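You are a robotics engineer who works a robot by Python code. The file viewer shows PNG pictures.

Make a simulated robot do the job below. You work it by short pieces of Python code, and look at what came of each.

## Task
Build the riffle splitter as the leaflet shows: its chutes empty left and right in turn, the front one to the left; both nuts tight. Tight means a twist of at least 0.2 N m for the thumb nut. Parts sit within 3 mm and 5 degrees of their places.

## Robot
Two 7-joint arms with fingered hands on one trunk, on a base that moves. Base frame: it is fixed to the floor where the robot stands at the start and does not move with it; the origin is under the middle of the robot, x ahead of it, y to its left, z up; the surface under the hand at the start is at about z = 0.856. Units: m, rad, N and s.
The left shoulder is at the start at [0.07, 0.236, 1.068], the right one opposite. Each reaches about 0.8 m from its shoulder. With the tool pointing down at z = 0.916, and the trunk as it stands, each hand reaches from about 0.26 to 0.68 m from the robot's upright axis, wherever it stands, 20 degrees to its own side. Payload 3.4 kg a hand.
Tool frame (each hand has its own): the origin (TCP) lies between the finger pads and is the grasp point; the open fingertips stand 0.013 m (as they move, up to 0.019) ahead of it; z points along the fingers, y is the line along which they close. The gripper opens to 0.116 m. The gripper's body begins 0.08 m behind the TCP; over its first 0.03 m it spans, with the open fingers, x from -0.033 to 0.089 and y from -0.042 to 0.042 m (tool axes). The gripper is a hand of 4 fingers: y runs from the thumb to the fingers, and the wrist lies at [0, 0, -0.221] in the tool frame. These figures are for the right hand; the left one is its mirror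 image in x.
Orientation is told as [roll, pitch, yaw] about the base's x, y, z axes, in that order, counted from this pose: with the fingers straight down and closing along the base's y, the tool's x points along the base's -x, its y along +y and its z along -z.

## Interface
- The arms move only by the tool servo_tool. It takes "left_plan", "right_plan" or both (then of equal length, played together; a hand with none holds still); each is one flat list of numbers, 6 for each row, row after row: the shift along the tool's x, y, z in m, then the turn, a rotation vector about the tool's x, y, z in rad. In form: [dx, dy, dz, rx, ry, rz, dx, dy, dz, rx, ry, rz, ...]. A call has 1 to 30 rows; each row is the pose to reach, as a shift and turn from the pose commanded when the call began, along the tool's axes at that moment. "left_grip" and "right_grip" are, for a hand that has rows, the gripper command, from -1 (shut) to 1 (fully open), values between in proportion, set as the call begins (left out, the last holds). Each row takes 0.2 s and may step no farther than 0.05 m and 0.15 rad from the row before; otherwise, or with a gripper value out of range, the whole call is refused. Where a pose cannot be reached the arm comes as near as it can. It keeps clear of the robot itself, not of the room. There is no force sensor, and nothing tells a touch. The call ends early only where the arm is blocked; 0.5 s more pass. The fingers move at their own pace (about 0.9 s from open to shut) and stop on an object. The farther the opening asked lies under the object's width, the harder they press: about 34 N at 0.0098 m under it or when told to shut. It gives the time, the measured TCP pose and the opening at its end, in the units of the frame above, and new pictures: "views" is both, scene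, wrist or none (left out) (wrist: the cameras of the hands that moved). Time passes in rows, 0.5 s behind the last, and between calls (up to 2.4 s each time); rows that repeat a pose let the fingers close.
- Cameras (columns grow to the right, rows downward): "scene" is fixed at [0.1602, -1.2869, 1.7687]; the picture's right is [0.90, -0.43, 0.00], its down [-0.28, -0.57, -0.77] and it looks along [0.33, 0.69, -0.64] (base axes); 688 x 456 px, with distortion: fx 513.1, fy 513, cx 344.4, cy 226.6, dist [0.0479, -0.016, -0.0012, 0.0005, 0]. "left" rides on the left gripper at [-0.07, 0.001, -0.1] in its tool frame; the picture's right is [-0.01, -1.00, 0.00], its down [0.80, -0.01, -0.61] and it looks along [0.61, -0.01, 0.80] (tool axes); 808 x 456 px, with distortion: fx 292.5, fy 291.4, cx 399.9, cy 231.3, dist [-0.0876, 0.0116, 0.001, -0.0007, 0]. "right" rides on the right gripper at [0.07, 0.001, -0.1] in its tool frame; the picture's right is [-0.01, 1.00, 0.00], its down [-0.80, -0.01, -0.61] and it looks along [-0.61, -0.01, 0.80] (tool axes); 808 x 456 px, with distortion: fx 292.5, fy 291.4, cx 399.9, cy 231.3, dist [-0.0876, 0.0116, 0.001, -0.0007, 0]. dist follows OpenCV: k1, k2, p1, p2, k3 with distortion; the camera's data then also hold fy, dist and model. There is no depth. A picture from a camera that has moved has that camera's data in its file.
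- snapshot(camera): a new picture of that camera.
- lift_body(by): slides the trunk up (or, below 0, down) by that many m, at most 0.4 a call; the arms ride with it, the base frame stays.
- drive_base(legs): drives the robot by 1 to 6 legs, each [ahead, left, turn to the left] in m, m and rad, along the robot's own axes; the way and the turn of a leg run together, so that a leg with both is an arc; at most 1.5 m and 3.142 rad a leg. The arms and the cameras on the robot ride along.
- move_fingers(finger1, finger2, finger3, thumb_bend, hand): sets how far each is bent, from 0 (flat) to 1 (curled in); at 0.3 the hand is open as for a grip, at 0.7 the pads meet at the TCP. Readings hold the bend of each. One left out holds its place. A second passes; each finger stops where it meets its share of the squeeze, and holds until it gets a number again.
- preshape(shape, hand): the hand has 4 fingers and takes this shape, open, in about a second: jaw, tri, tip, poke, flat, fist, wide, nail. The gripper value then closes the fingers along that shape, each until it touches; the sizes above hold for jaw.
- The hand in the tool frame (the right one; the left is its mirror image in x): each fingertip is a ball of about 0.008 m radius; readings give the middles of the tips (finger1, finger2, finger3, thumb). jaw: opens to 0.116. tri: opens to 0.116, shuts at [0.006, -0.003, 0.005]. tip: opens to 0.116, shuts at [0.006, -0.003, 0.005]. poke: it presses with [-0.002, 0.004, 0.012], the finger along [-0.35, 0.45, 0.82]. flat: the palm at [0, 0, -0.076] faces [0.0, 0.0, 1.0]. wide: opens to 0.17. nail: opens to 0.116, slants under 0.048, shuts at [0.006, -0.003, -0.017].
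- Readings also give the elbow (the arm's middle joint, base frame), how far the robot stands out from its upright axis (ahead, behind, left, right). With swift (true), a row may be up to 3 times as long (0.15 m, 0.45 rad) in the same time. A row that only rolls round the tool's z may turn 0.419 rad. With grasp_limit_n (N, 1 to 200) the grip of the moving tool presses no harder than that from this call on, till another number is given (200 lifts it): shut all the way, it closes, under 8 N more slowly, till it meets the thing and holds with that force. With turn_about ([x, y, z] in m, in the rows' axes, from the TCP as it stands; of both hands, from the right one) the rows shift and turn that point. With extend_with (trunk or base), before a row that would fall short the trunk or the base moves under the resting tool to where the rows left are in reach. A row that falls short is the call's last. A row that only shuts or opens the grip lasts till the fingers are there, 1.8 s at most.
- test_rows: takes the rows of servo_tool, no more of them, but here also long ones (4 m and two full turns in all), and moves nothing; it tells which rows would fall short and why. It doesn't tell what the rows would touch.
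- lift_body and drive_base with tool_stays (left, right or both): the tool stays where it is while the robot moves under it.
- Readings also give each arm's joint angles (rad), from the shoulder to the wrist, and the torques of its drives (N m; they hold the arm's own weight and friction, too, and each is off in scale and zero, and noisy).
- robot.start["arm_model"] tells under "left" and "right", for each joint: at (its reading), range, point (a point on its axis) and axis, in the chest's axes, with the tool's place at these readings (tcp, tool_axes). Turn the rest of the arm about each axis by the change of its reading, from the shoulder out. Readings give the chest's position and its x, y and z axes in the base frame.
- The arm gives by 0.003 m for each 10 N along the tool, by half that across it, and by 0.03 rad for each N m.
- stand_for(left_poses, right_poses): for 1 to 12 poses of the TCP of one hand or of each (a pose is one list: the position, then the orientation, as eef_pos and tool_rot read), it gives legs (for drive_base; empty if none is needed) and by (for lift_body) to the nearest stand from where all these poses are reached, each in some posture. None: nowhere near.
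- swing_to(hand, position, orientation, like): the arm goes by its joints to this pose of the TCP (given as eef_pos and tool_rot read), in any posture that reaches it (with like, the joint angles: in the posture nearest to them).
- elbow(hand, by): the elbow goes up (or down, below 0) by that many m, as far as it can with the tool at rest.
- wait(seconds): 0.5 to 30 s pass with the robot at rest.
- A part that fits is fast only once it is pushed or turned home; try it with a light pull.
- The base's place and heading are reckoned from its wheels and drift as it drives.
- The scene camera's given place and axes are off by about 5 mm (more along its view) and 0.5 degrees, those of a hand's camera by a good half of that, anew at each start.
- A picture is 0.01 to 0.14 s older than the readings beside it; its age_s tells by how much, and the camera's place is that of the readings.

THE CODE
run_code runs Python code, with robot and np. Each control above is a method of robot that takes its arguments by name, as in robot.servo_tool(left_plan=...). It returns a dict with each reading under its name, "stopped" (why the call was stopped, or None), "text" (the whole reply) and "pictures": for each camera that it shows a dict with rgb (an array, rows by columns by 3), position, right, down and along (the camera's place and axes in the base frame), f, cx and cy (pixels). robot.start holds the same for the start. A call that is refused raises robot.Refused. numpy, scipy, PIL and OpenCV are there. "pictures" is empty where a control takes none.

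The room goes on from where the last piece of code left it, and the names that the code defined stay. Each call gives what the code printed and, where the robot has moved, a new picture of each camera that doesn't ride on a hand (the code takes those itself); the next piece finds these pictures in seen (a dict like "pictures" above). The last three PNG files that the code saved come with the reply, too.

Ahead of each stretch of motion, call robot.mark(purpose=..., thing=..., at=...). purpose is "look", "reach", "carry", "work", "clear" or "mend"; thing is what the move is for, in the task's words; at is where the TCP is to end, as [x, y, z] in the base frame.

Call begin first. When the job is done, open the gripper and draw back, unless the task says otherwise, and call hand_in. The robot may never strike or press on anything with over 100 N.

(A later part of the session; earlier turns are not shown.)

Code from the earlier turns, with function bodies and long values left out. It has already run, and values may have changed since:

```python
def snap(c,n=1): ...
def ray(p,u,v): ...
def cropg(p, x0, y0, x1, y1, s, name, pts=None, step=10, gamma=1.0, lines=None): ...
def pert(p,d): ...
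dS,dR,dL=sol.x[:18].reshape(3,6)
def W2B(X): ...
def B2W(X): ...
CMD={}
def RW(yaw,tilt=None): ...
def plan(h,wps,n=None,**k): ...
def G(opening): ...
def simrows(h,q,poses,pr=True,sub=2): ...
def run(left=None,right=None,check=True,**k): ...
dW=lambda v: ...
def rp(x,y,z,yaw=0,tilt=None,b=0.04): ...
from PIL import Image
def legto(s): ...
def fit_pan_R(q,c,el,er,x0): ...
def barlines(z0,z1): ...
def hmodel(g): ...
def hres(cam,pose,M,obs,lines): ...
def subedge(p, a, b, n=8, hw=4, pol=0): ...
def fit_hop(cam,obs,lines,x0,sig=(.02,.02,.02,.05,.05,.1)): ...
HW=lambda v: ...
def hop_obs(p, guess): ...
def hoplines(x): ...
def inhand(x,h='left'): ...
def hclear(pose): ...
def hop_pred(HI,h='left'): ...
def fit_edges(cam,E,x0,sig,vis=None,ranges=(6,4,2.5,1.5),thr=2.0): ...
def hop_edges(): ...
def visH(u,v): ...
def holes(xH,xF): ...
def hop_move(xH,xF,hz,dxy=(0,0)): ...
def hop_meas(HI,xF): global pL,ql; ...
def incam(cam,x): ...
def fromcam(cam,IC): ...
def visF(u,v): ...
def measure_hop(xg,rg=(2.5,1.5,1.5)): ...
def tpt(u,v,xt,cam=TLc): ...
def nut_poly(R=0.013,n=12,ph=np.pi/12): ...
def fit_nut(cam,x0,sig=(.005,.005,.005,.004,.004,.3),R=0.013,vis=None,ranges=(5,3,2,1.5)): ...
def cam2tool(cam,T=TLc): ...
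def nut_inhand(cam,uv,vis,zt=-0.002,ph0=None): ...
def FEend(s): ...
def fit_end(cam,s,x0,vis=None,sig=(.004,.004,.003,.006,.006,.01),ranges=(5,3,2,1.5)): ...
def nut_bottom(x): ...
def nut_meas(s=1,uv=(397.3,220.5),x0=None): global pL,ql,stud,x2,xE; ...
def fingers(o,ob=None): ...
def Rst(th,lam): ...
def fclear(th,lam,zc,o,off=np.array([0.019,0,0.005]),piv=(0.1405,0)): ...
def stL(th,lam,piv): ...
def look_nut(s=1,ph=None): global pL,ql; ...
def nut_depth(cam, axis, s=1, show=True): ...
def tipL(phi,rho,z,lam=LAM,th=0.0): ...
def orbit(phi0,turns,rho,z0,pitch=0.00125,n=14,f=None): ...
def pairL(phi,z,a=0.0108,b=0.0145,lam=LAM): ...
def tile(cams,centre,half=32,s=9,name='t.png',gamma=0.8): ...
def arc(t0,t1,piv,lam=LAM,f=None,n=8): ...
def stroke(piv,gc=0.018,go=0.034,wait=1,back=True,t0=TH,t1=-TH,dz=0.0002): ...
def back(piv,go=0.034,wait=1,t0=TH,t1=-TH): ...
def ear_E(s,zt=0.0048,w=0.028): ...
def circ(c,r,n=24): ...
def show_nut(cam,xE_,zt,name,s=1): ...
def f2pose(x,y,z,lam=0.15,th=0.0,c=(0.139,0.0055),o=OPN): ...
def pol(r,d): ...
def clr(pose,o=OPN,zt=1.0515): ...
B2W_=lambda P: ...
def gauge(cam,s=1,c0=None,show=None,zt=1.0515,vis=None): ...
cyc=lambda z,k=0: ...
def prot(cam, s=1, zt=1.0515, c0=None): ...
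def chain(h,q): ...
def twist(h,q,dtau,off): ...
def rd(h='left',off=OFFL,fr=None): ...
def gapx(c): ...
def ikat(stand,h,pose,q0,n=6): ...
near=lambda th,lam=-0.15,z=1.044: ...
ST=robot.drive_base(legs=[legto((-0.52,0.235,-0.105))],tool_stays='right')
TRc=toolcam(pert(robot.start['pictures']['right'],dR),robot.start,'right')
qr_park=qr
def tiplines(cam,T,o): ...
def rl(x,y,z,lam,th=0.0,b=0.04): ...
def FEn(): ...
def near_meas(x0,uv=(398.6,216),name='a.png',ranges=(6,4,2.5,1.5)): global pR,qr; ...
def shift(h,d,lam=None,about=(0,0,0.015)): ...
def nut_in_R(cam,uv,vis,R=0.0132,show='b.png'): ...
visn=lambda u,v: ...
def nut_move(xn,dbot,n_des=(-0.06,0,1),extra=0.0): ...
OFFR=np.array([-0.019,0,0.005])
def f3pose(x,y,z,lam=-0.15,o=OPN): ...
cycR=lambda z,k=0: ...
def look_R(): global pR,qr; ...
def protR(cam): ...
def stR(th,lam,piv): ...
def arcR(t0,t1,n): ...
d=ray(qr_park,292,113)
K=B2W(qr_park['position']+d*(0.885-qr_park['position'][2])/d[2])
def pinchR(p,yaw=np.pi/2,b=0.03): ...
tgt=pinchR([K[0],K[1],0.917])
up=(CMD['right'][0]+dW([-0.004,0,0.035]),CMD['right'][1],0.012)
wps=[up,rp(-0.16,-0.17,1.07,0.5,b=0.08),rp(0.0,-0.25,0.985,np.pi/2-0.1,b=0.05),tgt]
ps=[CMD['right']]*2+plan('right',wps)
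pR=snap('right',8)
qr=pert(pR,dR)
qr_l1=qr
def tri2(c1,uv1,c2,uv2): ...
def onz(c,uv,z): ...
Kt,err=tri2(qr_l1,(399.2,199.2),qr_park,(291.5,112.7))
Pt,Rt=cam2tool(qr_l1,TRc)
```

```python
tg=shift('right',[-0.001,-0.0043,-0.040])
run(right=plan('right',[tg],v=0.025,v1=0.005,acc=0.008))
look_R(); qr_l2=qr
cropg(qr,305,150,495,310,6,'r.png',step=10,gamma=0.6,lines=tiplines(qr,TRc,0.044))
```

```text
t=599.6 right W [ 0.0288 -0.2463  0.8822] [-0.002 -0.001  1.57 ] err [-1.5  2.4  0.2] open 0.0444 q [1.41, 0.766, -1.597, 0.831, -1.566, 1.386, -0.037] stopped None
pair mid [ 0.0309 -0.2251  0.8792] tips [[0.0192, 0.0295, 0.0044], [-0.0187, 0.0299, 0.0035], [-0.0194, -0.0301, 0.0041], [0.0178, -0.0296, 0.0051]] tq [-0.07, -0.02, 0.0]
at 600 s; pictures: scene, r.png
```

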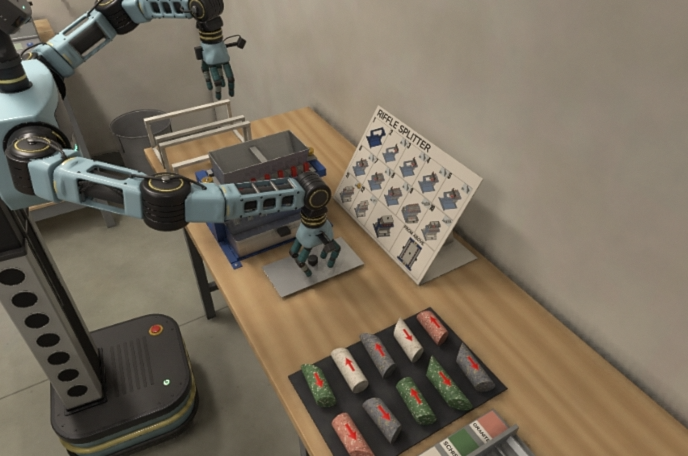

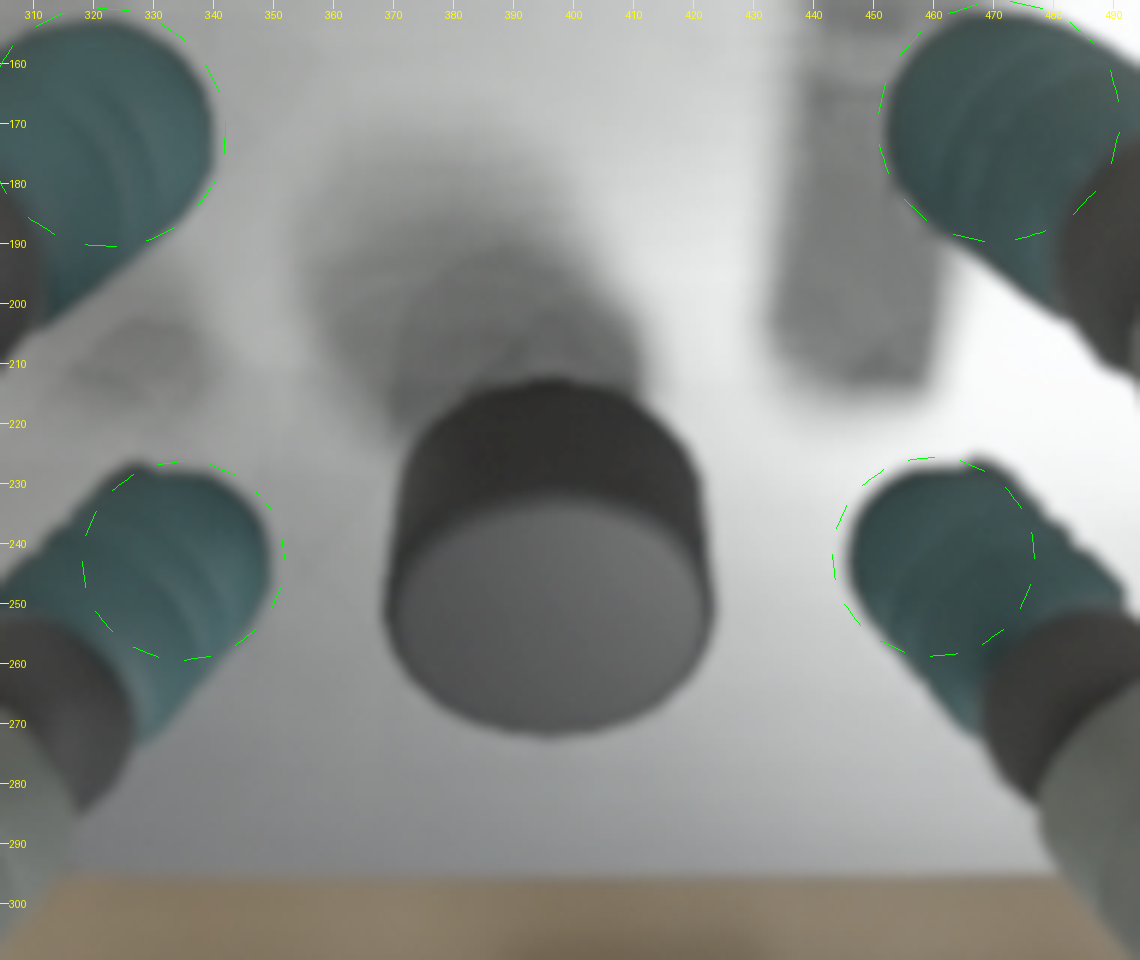

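```python
Kt,err=tri2(qr_l1,(399.2,199.2),qr_l2,(396.2,252.6)); print(Kt.round(4),round(err,4),onz(qr_l2,(396.2,252.6),0.8855).round(4))
robot.mark(purpose='carry',thing='lid',at=[float(v) for v in pinchR([0.002,0.0,1.103])[0]])
p0=CMD['right']
run(right=[p0]*4,right_grip=G(0.012),quiet=True); look_R(); qr_l3=qr; print(ST['time'],ST['right_opening'])
cropg(qr,305,150,495,310,6,'r.png',step=10,gamma=0.6)
```

```text
[ 0.032  -0.2274  0.8889] 0.0012 [ 0.0315 -0.2243  0.8855]
pair mid [ 0.031  -0.2254  0.8789] tips [[0.018, 0.0034, 0.0], [-0.0191, 0.0162, 0.0037], [-0.0192, -0.0179, 0.0039], [0.018, -0.0069, 0.0018]] tq [0.11, 0.07, -0.01]
605.3 0.0165
at 605 s; pictures: scene, r.png
```

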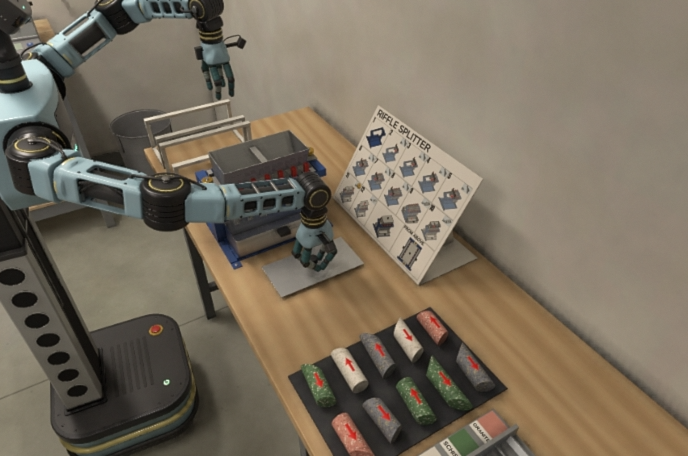

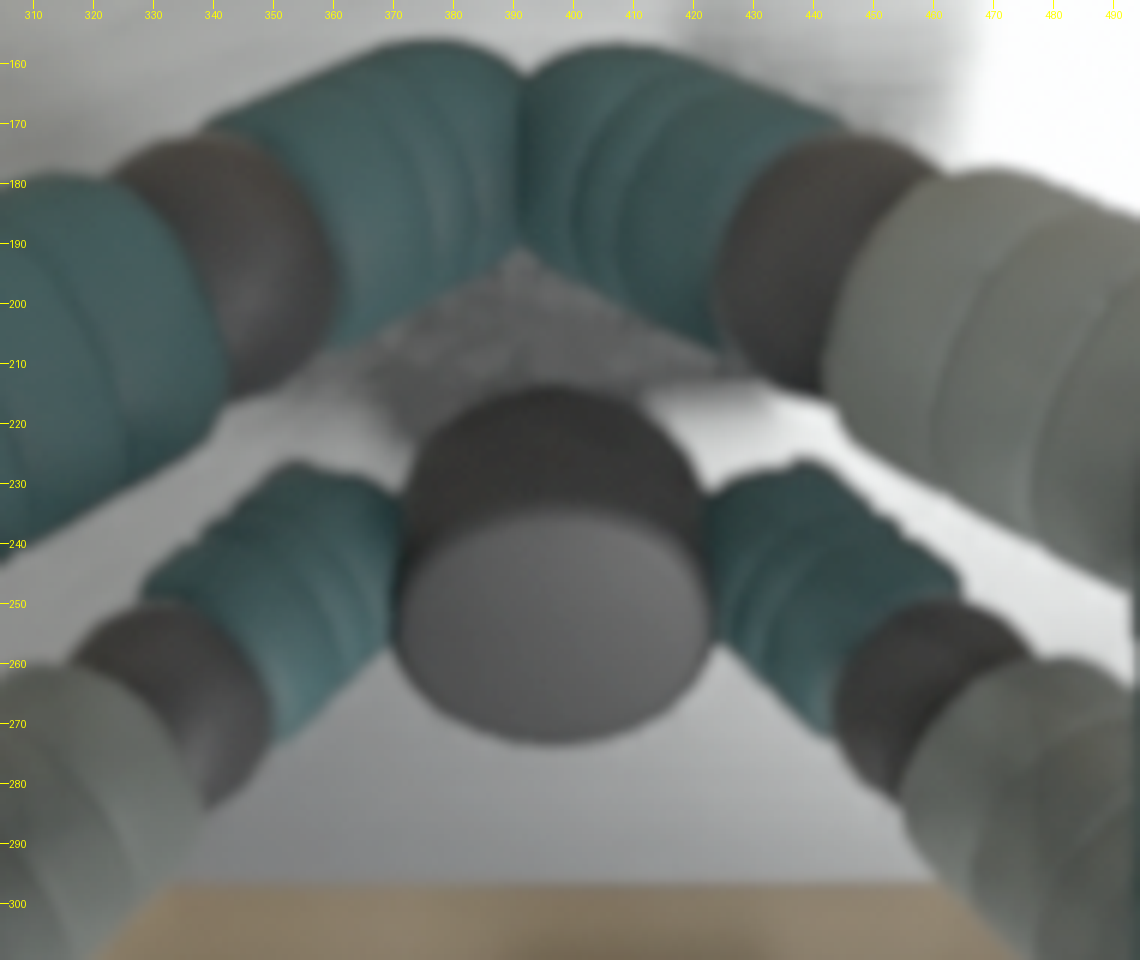

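```python
run(right=[(p0[0]+[0,0,z],p0[1]) for z in(0.003,0.010,0.019,0.028,0.033)])
look_R(); qr_l4=qr
im=np.vstack([qr_l3['rgb'][:330],qr_l4['rgb'][:330]]); Image.fromarray(im).resize((1616,1320),Image.BICUBIC).save('r.png')
```

```text
t=606.8 right W [ 0.0298 -0.2465  0.9154] [-0.002  0.001  1.57 ] err [-0.6  2.2  0.4] open 0.0165 q [1.47, 0.794, -1.587, 0.874, -1.571, 1.45, -0.021] stopped None
pair mid [ 0.0319 -0.2269  0.9119] tips [[0.018, 0.0034, 0.0], [-0.0191, 0.0162, 0.0037], [-0.0192, -0.0179, 0.0039], [0.018, -0.0069, 0.0018]] tq [0.06, 0.12, -0.04]
at 607 s; pictures: scene, r.png
```

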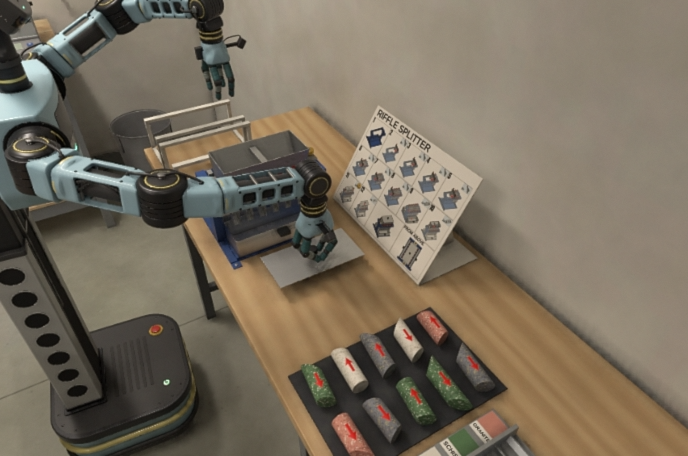

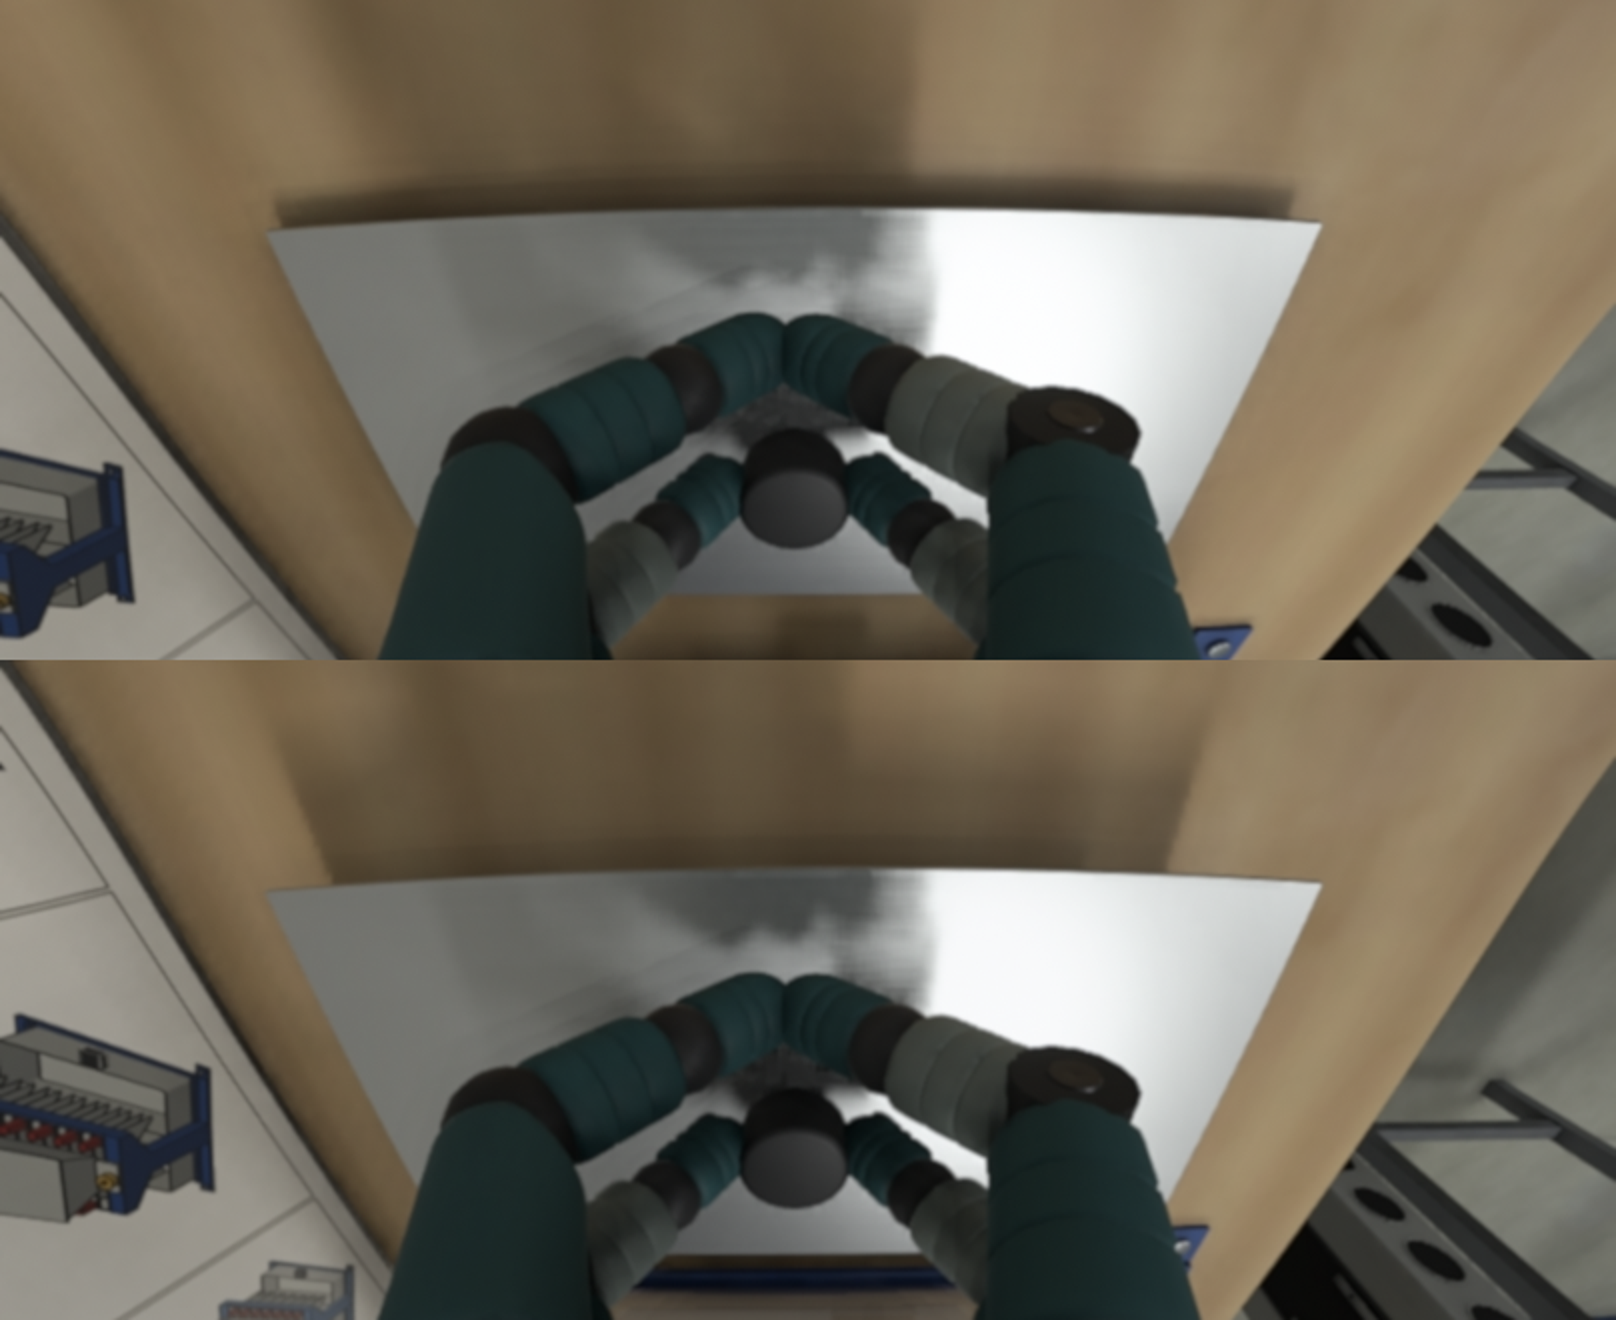

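```python
wps=[pinchR([0.018,-0.195,1.145],np.pi/2+0.004,b=0.06),pinchR([0.001,-0.003,1.132],np.pi/2+0.007)]
ps=plan('right',wps,v=0.035,v0=0.012,v1=0.008,acc=0.012); print(len(ps)); simrows('right',ST['right_joint angles'],ps)
run(right=ps)
pR=snap('right',8); qr=pert(pR,dR); Image.fromarray(pR['rgb']).resize((1616,912),Image.BICUBIC).save('r.png'); qr_l5=qr
pL=snap('left',8); ql=pert(pL,dL); Image.fromarray(pL['rgb']).resize((1616,912),Image.BICUBIC).save('lf.png')
```

```text
14
[ 1.85  0.6  -1.47  1.31 -1.42  1.88  0.63] maxerr 0.0 0.0 elbow [ 0.3  -0.37  0.07]
t=610.0 right W [ 0.002  -0.0171  1.1372] [0.001 0.002 1.574] err [0.9 4.9 0.2] open 0.0165 q [1.901, 0.602, -1.552, 1.314, -1.358, 1.836, 0.632] stopped None
at 610 s; pictures: scene, r.png, lf.png
```

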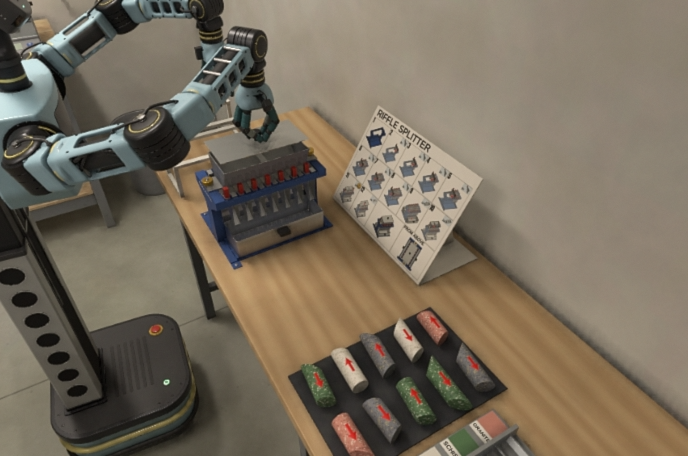

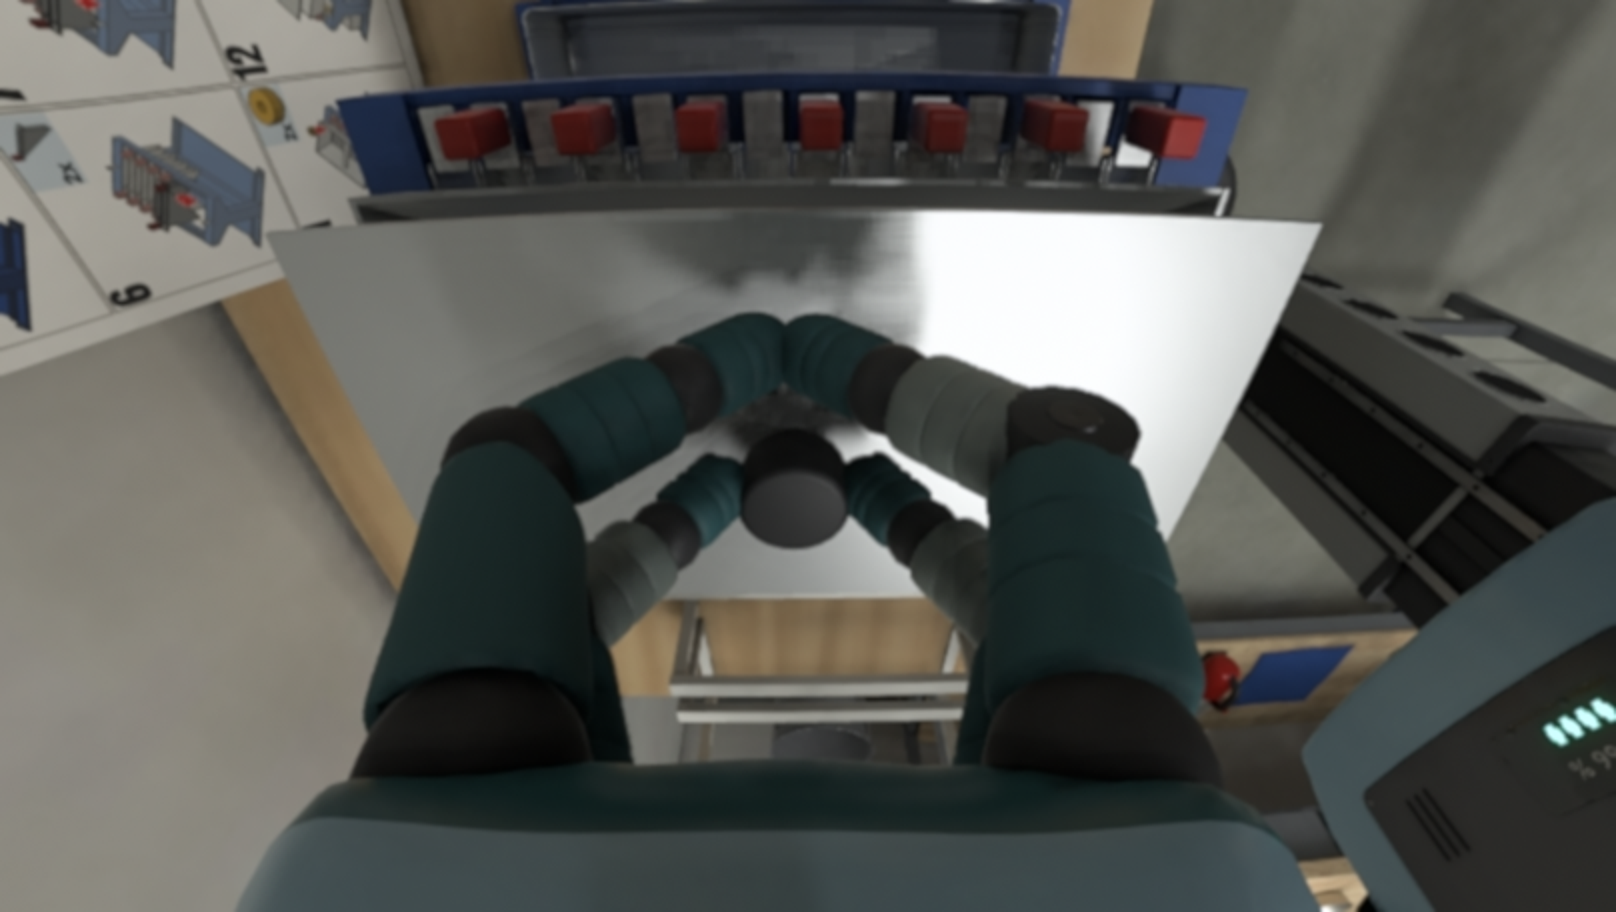

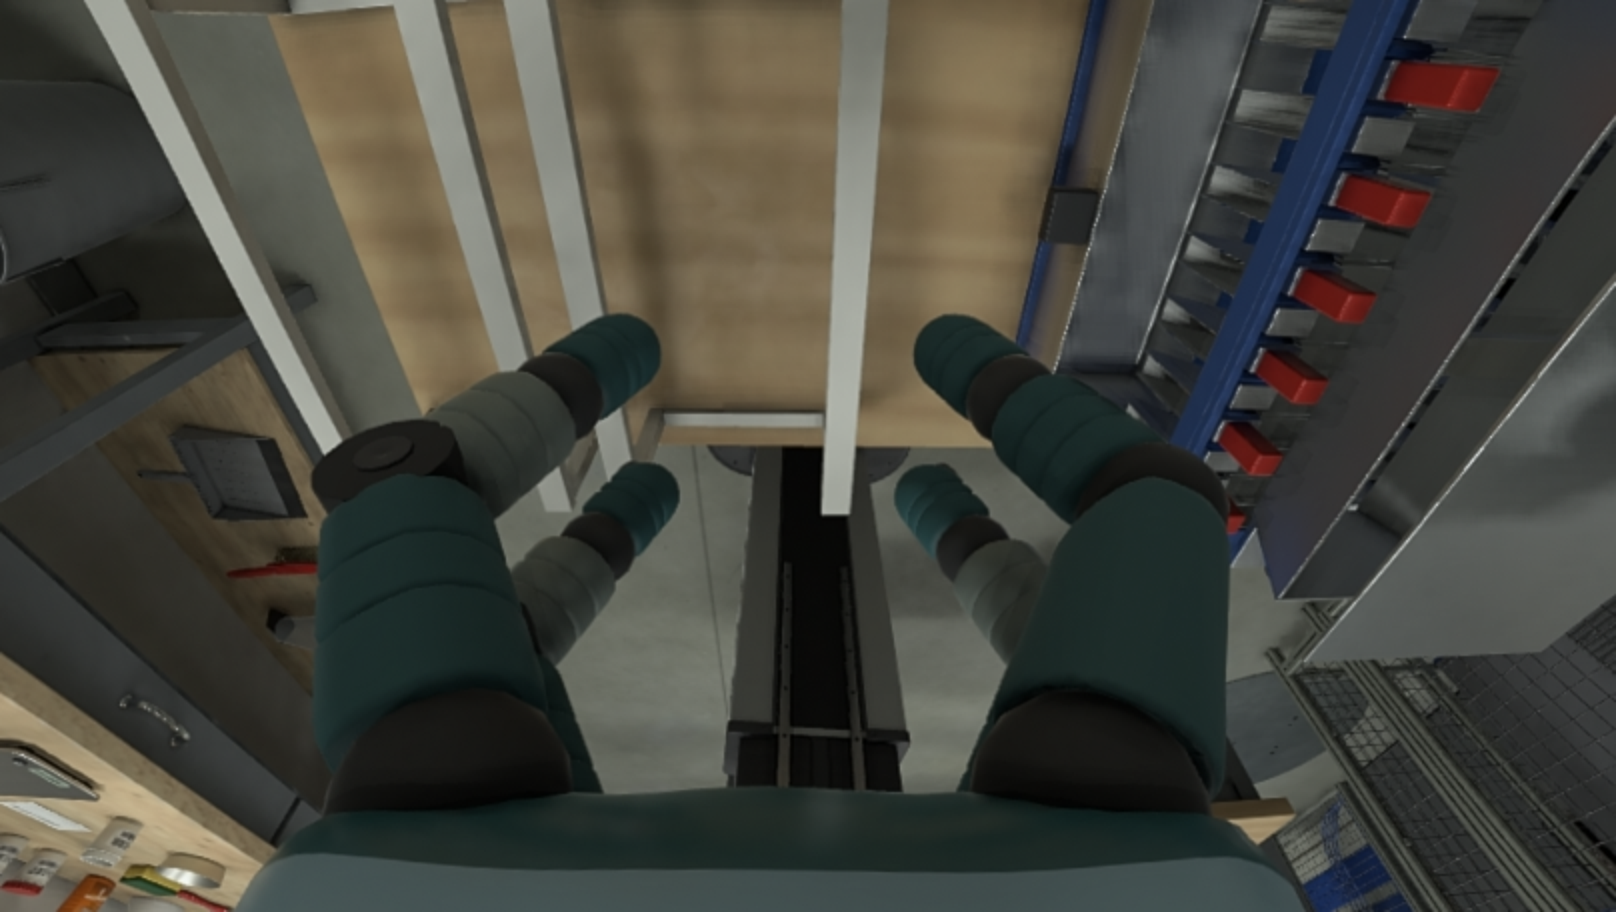

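```python
ims=[]
for (x0,y0) in((120,85),(600,80)):
    cropg(qr_l5,x0,y0,x0+75,y0+50,10,'tmp.png',gamma=0.7); ims.append(np.array(Image.open('tmp.png')))
Image.fromarray(np.hstack(ims)).save('a.png')
cropg(ql,610,270,700,350,10,'b.png',gamma=0.7)
```

```text
at 610 s; pictures: tmp.png, a.png, b.png
```

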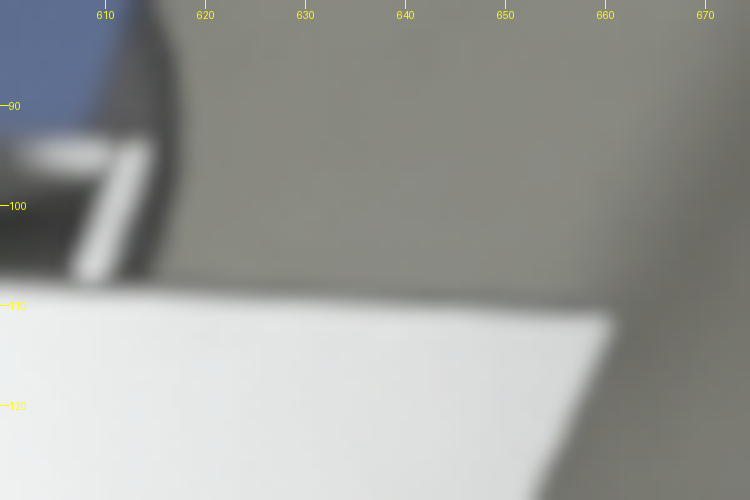

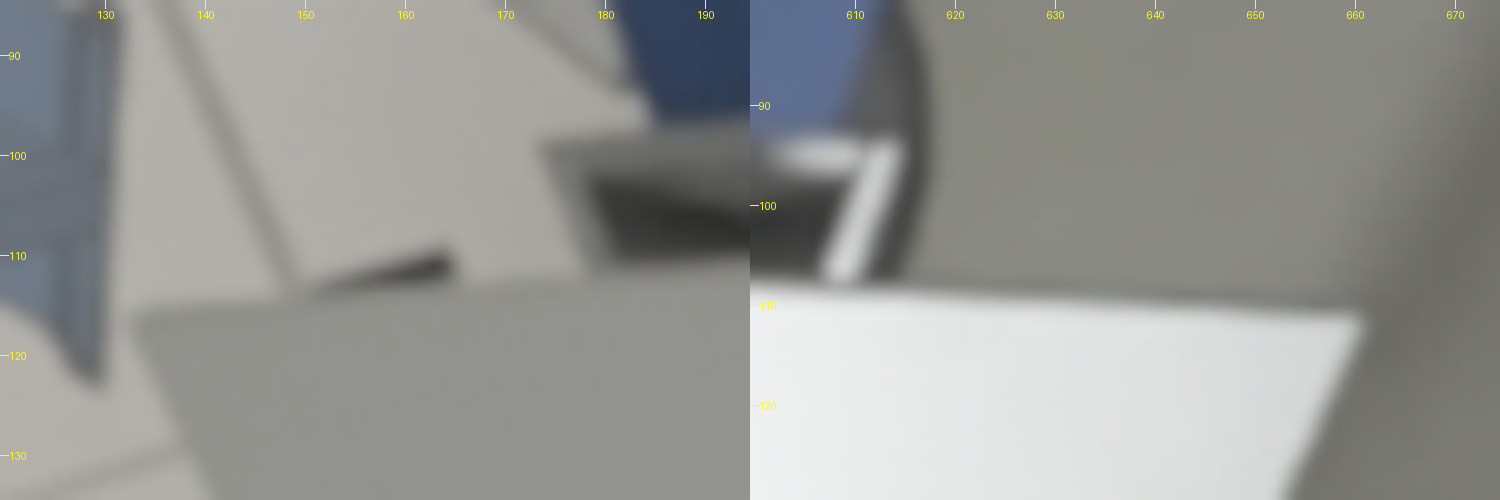

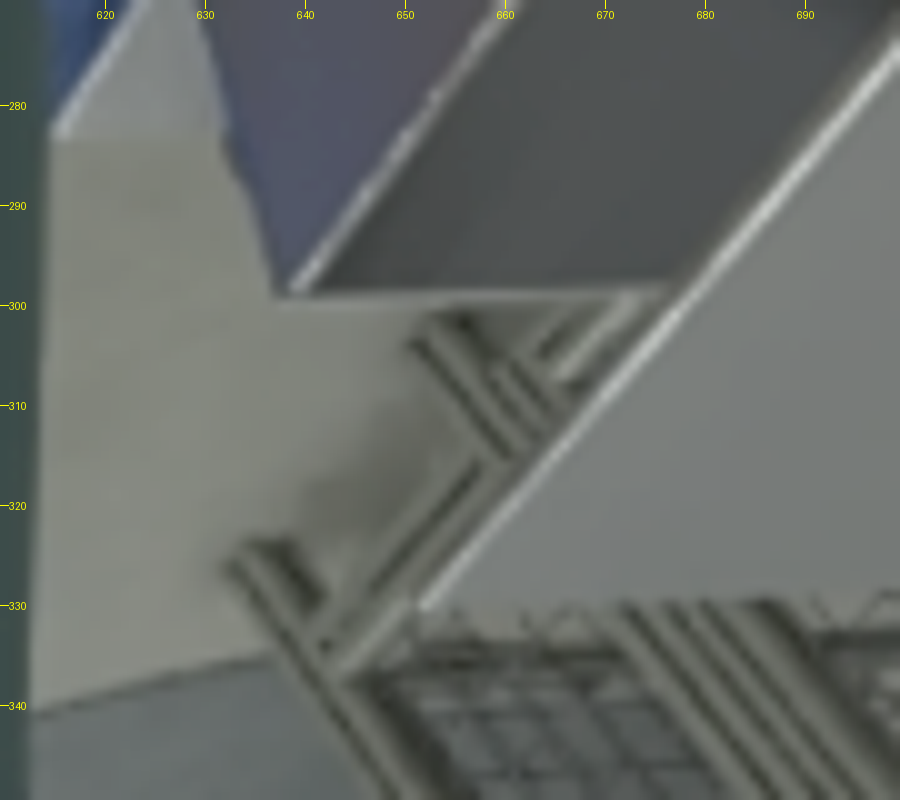

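```python
def span(cam,a,b,L=None,z=None):
    if z is None:
        z=min(np.arange(1.05,1.14,0.0001),key=lambda z:abs(np.linalg.norm(onz(cam,a,z)-onz(cam,b,z))-L))
    A,B=onz(cam,a,z),onz(cam,b,z); return (A+B)/2,np.arctan2(A[1]-B[1],A[0]-B[0]),np.linalg.norm(A-B)
Pt,Rt=cam2tool(qr_l5,TRc); pm=B2W(Pt+Rt@OFFR); print('pair',pm.round(4))
print('rim by size',span(qr_l5,(173.2,98.7),(615,93.3),L=0.2264)); print('rim z',span(qr_l5,(173.2,98.7),(615,93.3),z=1.087))
zl=pm[2]-(0.8789-0.862)
print('lid by size',span(qr_l5,(132.3,116.3),(661.3,111),L=0.2308)); print('lid z',span(qr_l5,(132.3,116.3),(661.3,111),z=zl),'far edge',onz(qr_l5,(400,298.7),zl).round(4))
print('on table',span(qr_l3,(133.8,116),(661,111.5),z=0.862),onz(qr_l3,(400,296.7),0.862).round(4))
print('left cam: rim',onz(ql,(637.3,299.8),1.087).round(4),'lid',onz(ql,(650.8,331),zl).round(4),onz(ql,(650.8,331),zl+0.002).round(4))
```

```text
pair [0.0036 0.0024 1.1344]
rim by size (array([ 0.0056, -0.0578,  1.0894]), np.float64(0.008473842463249545), np.float64(0.22640672442041268))
rim z (array([ 0.0056, -0.0574,  1.087 ]), np.float64(0.008473842463249465), np.float64(0.2299605460754563))
lid by size (array([ 0.0039, -0.0574,  1.1185]), np.float64(0.007297517037334992), np.float64(0.23081903811003))
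lid z (array([ 0.0039, -0.0572,  1.1175]), np.float64(0.007297517037334958), np.float64(0.23267996393349866)) far edge [0.0025 0.0645 1.1175]
on table (array([ 0.0307, -0.2849,  0.862 ]), np.float64(-0.002405138520743974), np.float64(0.23175567165146224)) [ 0.0305 -0.1652  0.862 ]
left cam: rim [-0.1122  0.0561  1.087 ] lid [-0.1145  0.0626  1.1175] [-0.1114  0.0659  1.1195]
at 610 s; pictures: none, as the robot has not moved
```

```python
tg=shift('right',[0.0012,-0.0028,-0.019])
run(right=plan('right',[tg],n=4))
pR=snap('right',8); qr=pert(pR,dR); qr_l6=qr
pL=snap('left',8); ql=pert(pL,dL)
Pt,Rt=cam2tool(qr,TRc); pm=B2W(Pt+Rt@OFFR); print('pair',pm.round(4),ST['right_joint torques'])
ims=[]
for (x0,y0) in((115,85),(605,80)):
    cropg(qr,x0,y0,x0+75,y0+50,10,'tmp.png',gamma=0.7); ims.append(np.array(Image.open('tmp.png')))
Image.fromarray(np.hstack(ims)).save('a.png')
cropg(ql,610,250,720,340,9,'b.png',gamma=0.7)
Image.fromarray(pR['rgb']).resize((1616,912),Image.BICUBIC).save('r.png')
```

```text
t=611.2 right W [ 0.0019 -0.0214  1.1184] [0.001 0.    1.574] err [-0.4  3.4  0.4] open 0.0165 q [1.869, 0.63, -1.562, 1.351, -1.372, 1.801, 0.635] stopped None
pair [0.0039 0.0005 1.1153] [12.75, -0.52, 6.72, -1.08, 0.07, 0.0, -0.1]
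at 611 s; pictures: scene, a.png, b.png, r.png
```

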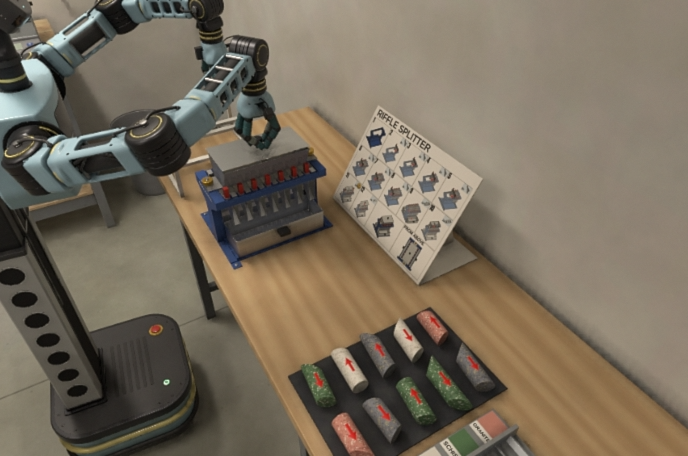

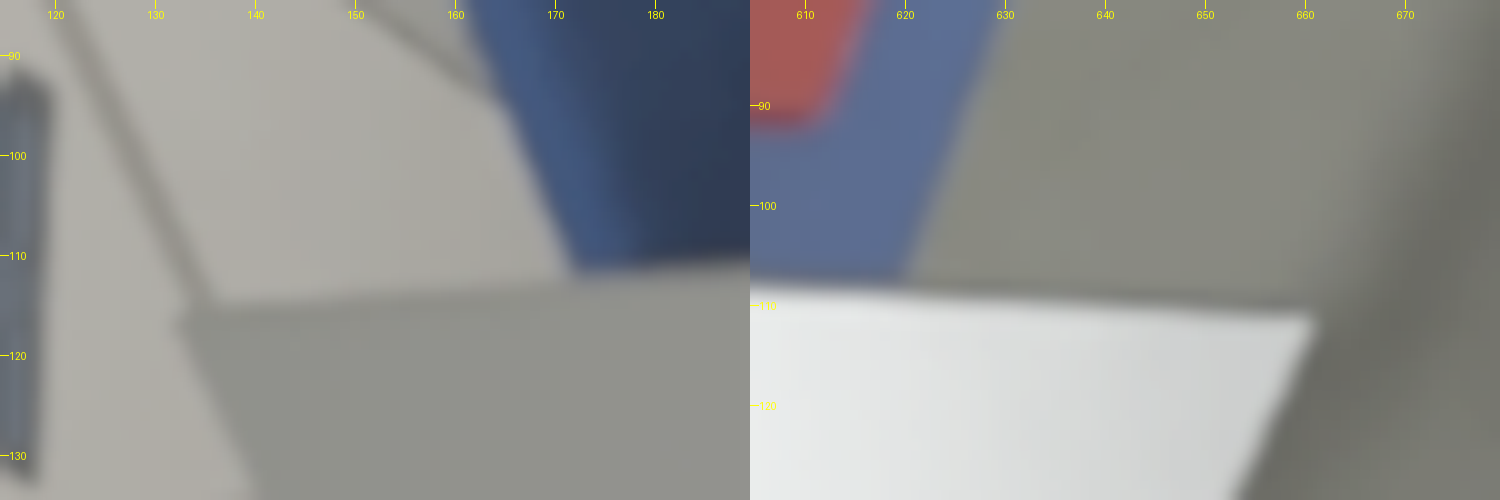

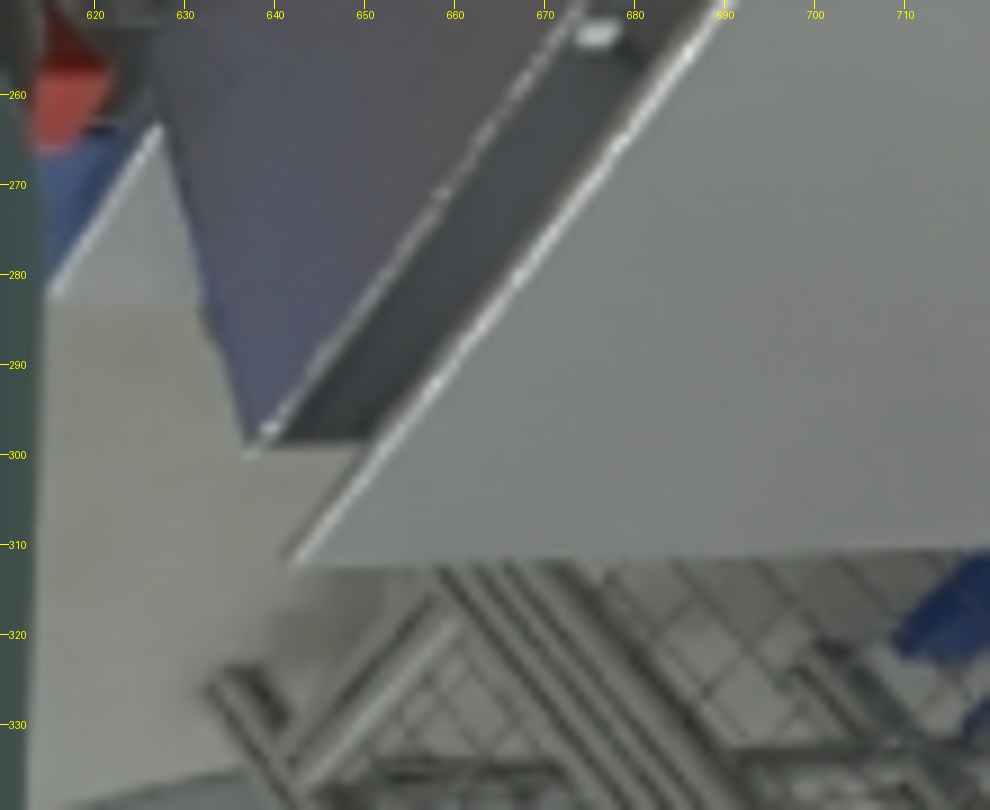

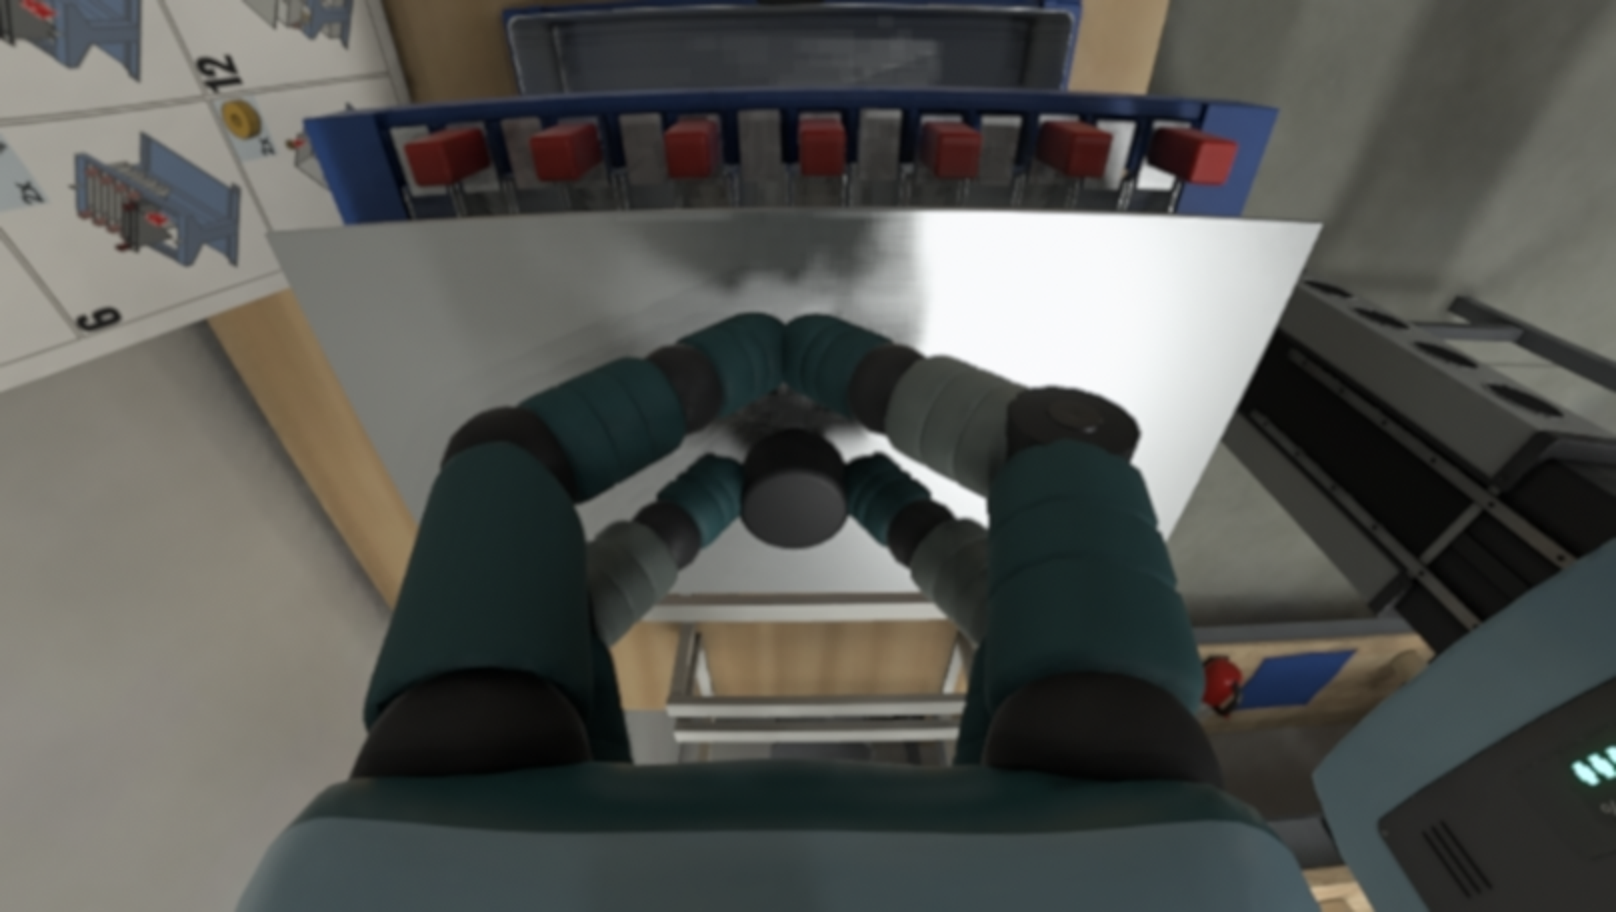

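```python
p,R=CMD['right']
run(right=[(p+dW(d),R) for d in([0.0008,-0.0004,-0.002],[0.001,-0.0005,-0.005],[0.001,-0.0005,-0.008],[0.001,-0.0005,-0.0105])])
pR=snap('right',8); qr=pert(pR,dR); qr_l7=qr
pL=snap('left',8); ql=pert(pL,dL)
Pt,Rt=cam2tool(qr,TRc); pm=B2W(Pt+Rt@OFFR); print('pair',pm.round(4),ST['right_joint torques'],ST['right_fingertips'])
cropg(ql,610,130,808,340,5,'b.png',gamma=0.7)
Image.fromarray(pR['rgb']).resize((1616,912),Image.BICUBIC).save('r.png')
```

```text
t=612.5 right W [ 0.0019 -0.0235  1.1089] [0.    0.    1.574] err [-1.4  1.8  1.4] open 0.0165 q [1.854, 0.637, -1.566, 1.363, -1.381, 1.784, 0.635] stopped None
pair [ 0.0038 -0.0008  1.1073] [11.45, -0.42, 5.82, -0.79, 0.22, 0.3, -0.08] [[0.018, 0.0034, 0.0], [-0.0191, 0.0162, 0.0037], [-0.0192, -0.0179, 0.0039], [0.018, -0.0069, 0.0018]]
at 613 s; pictures: scene, b.png, r.png
```

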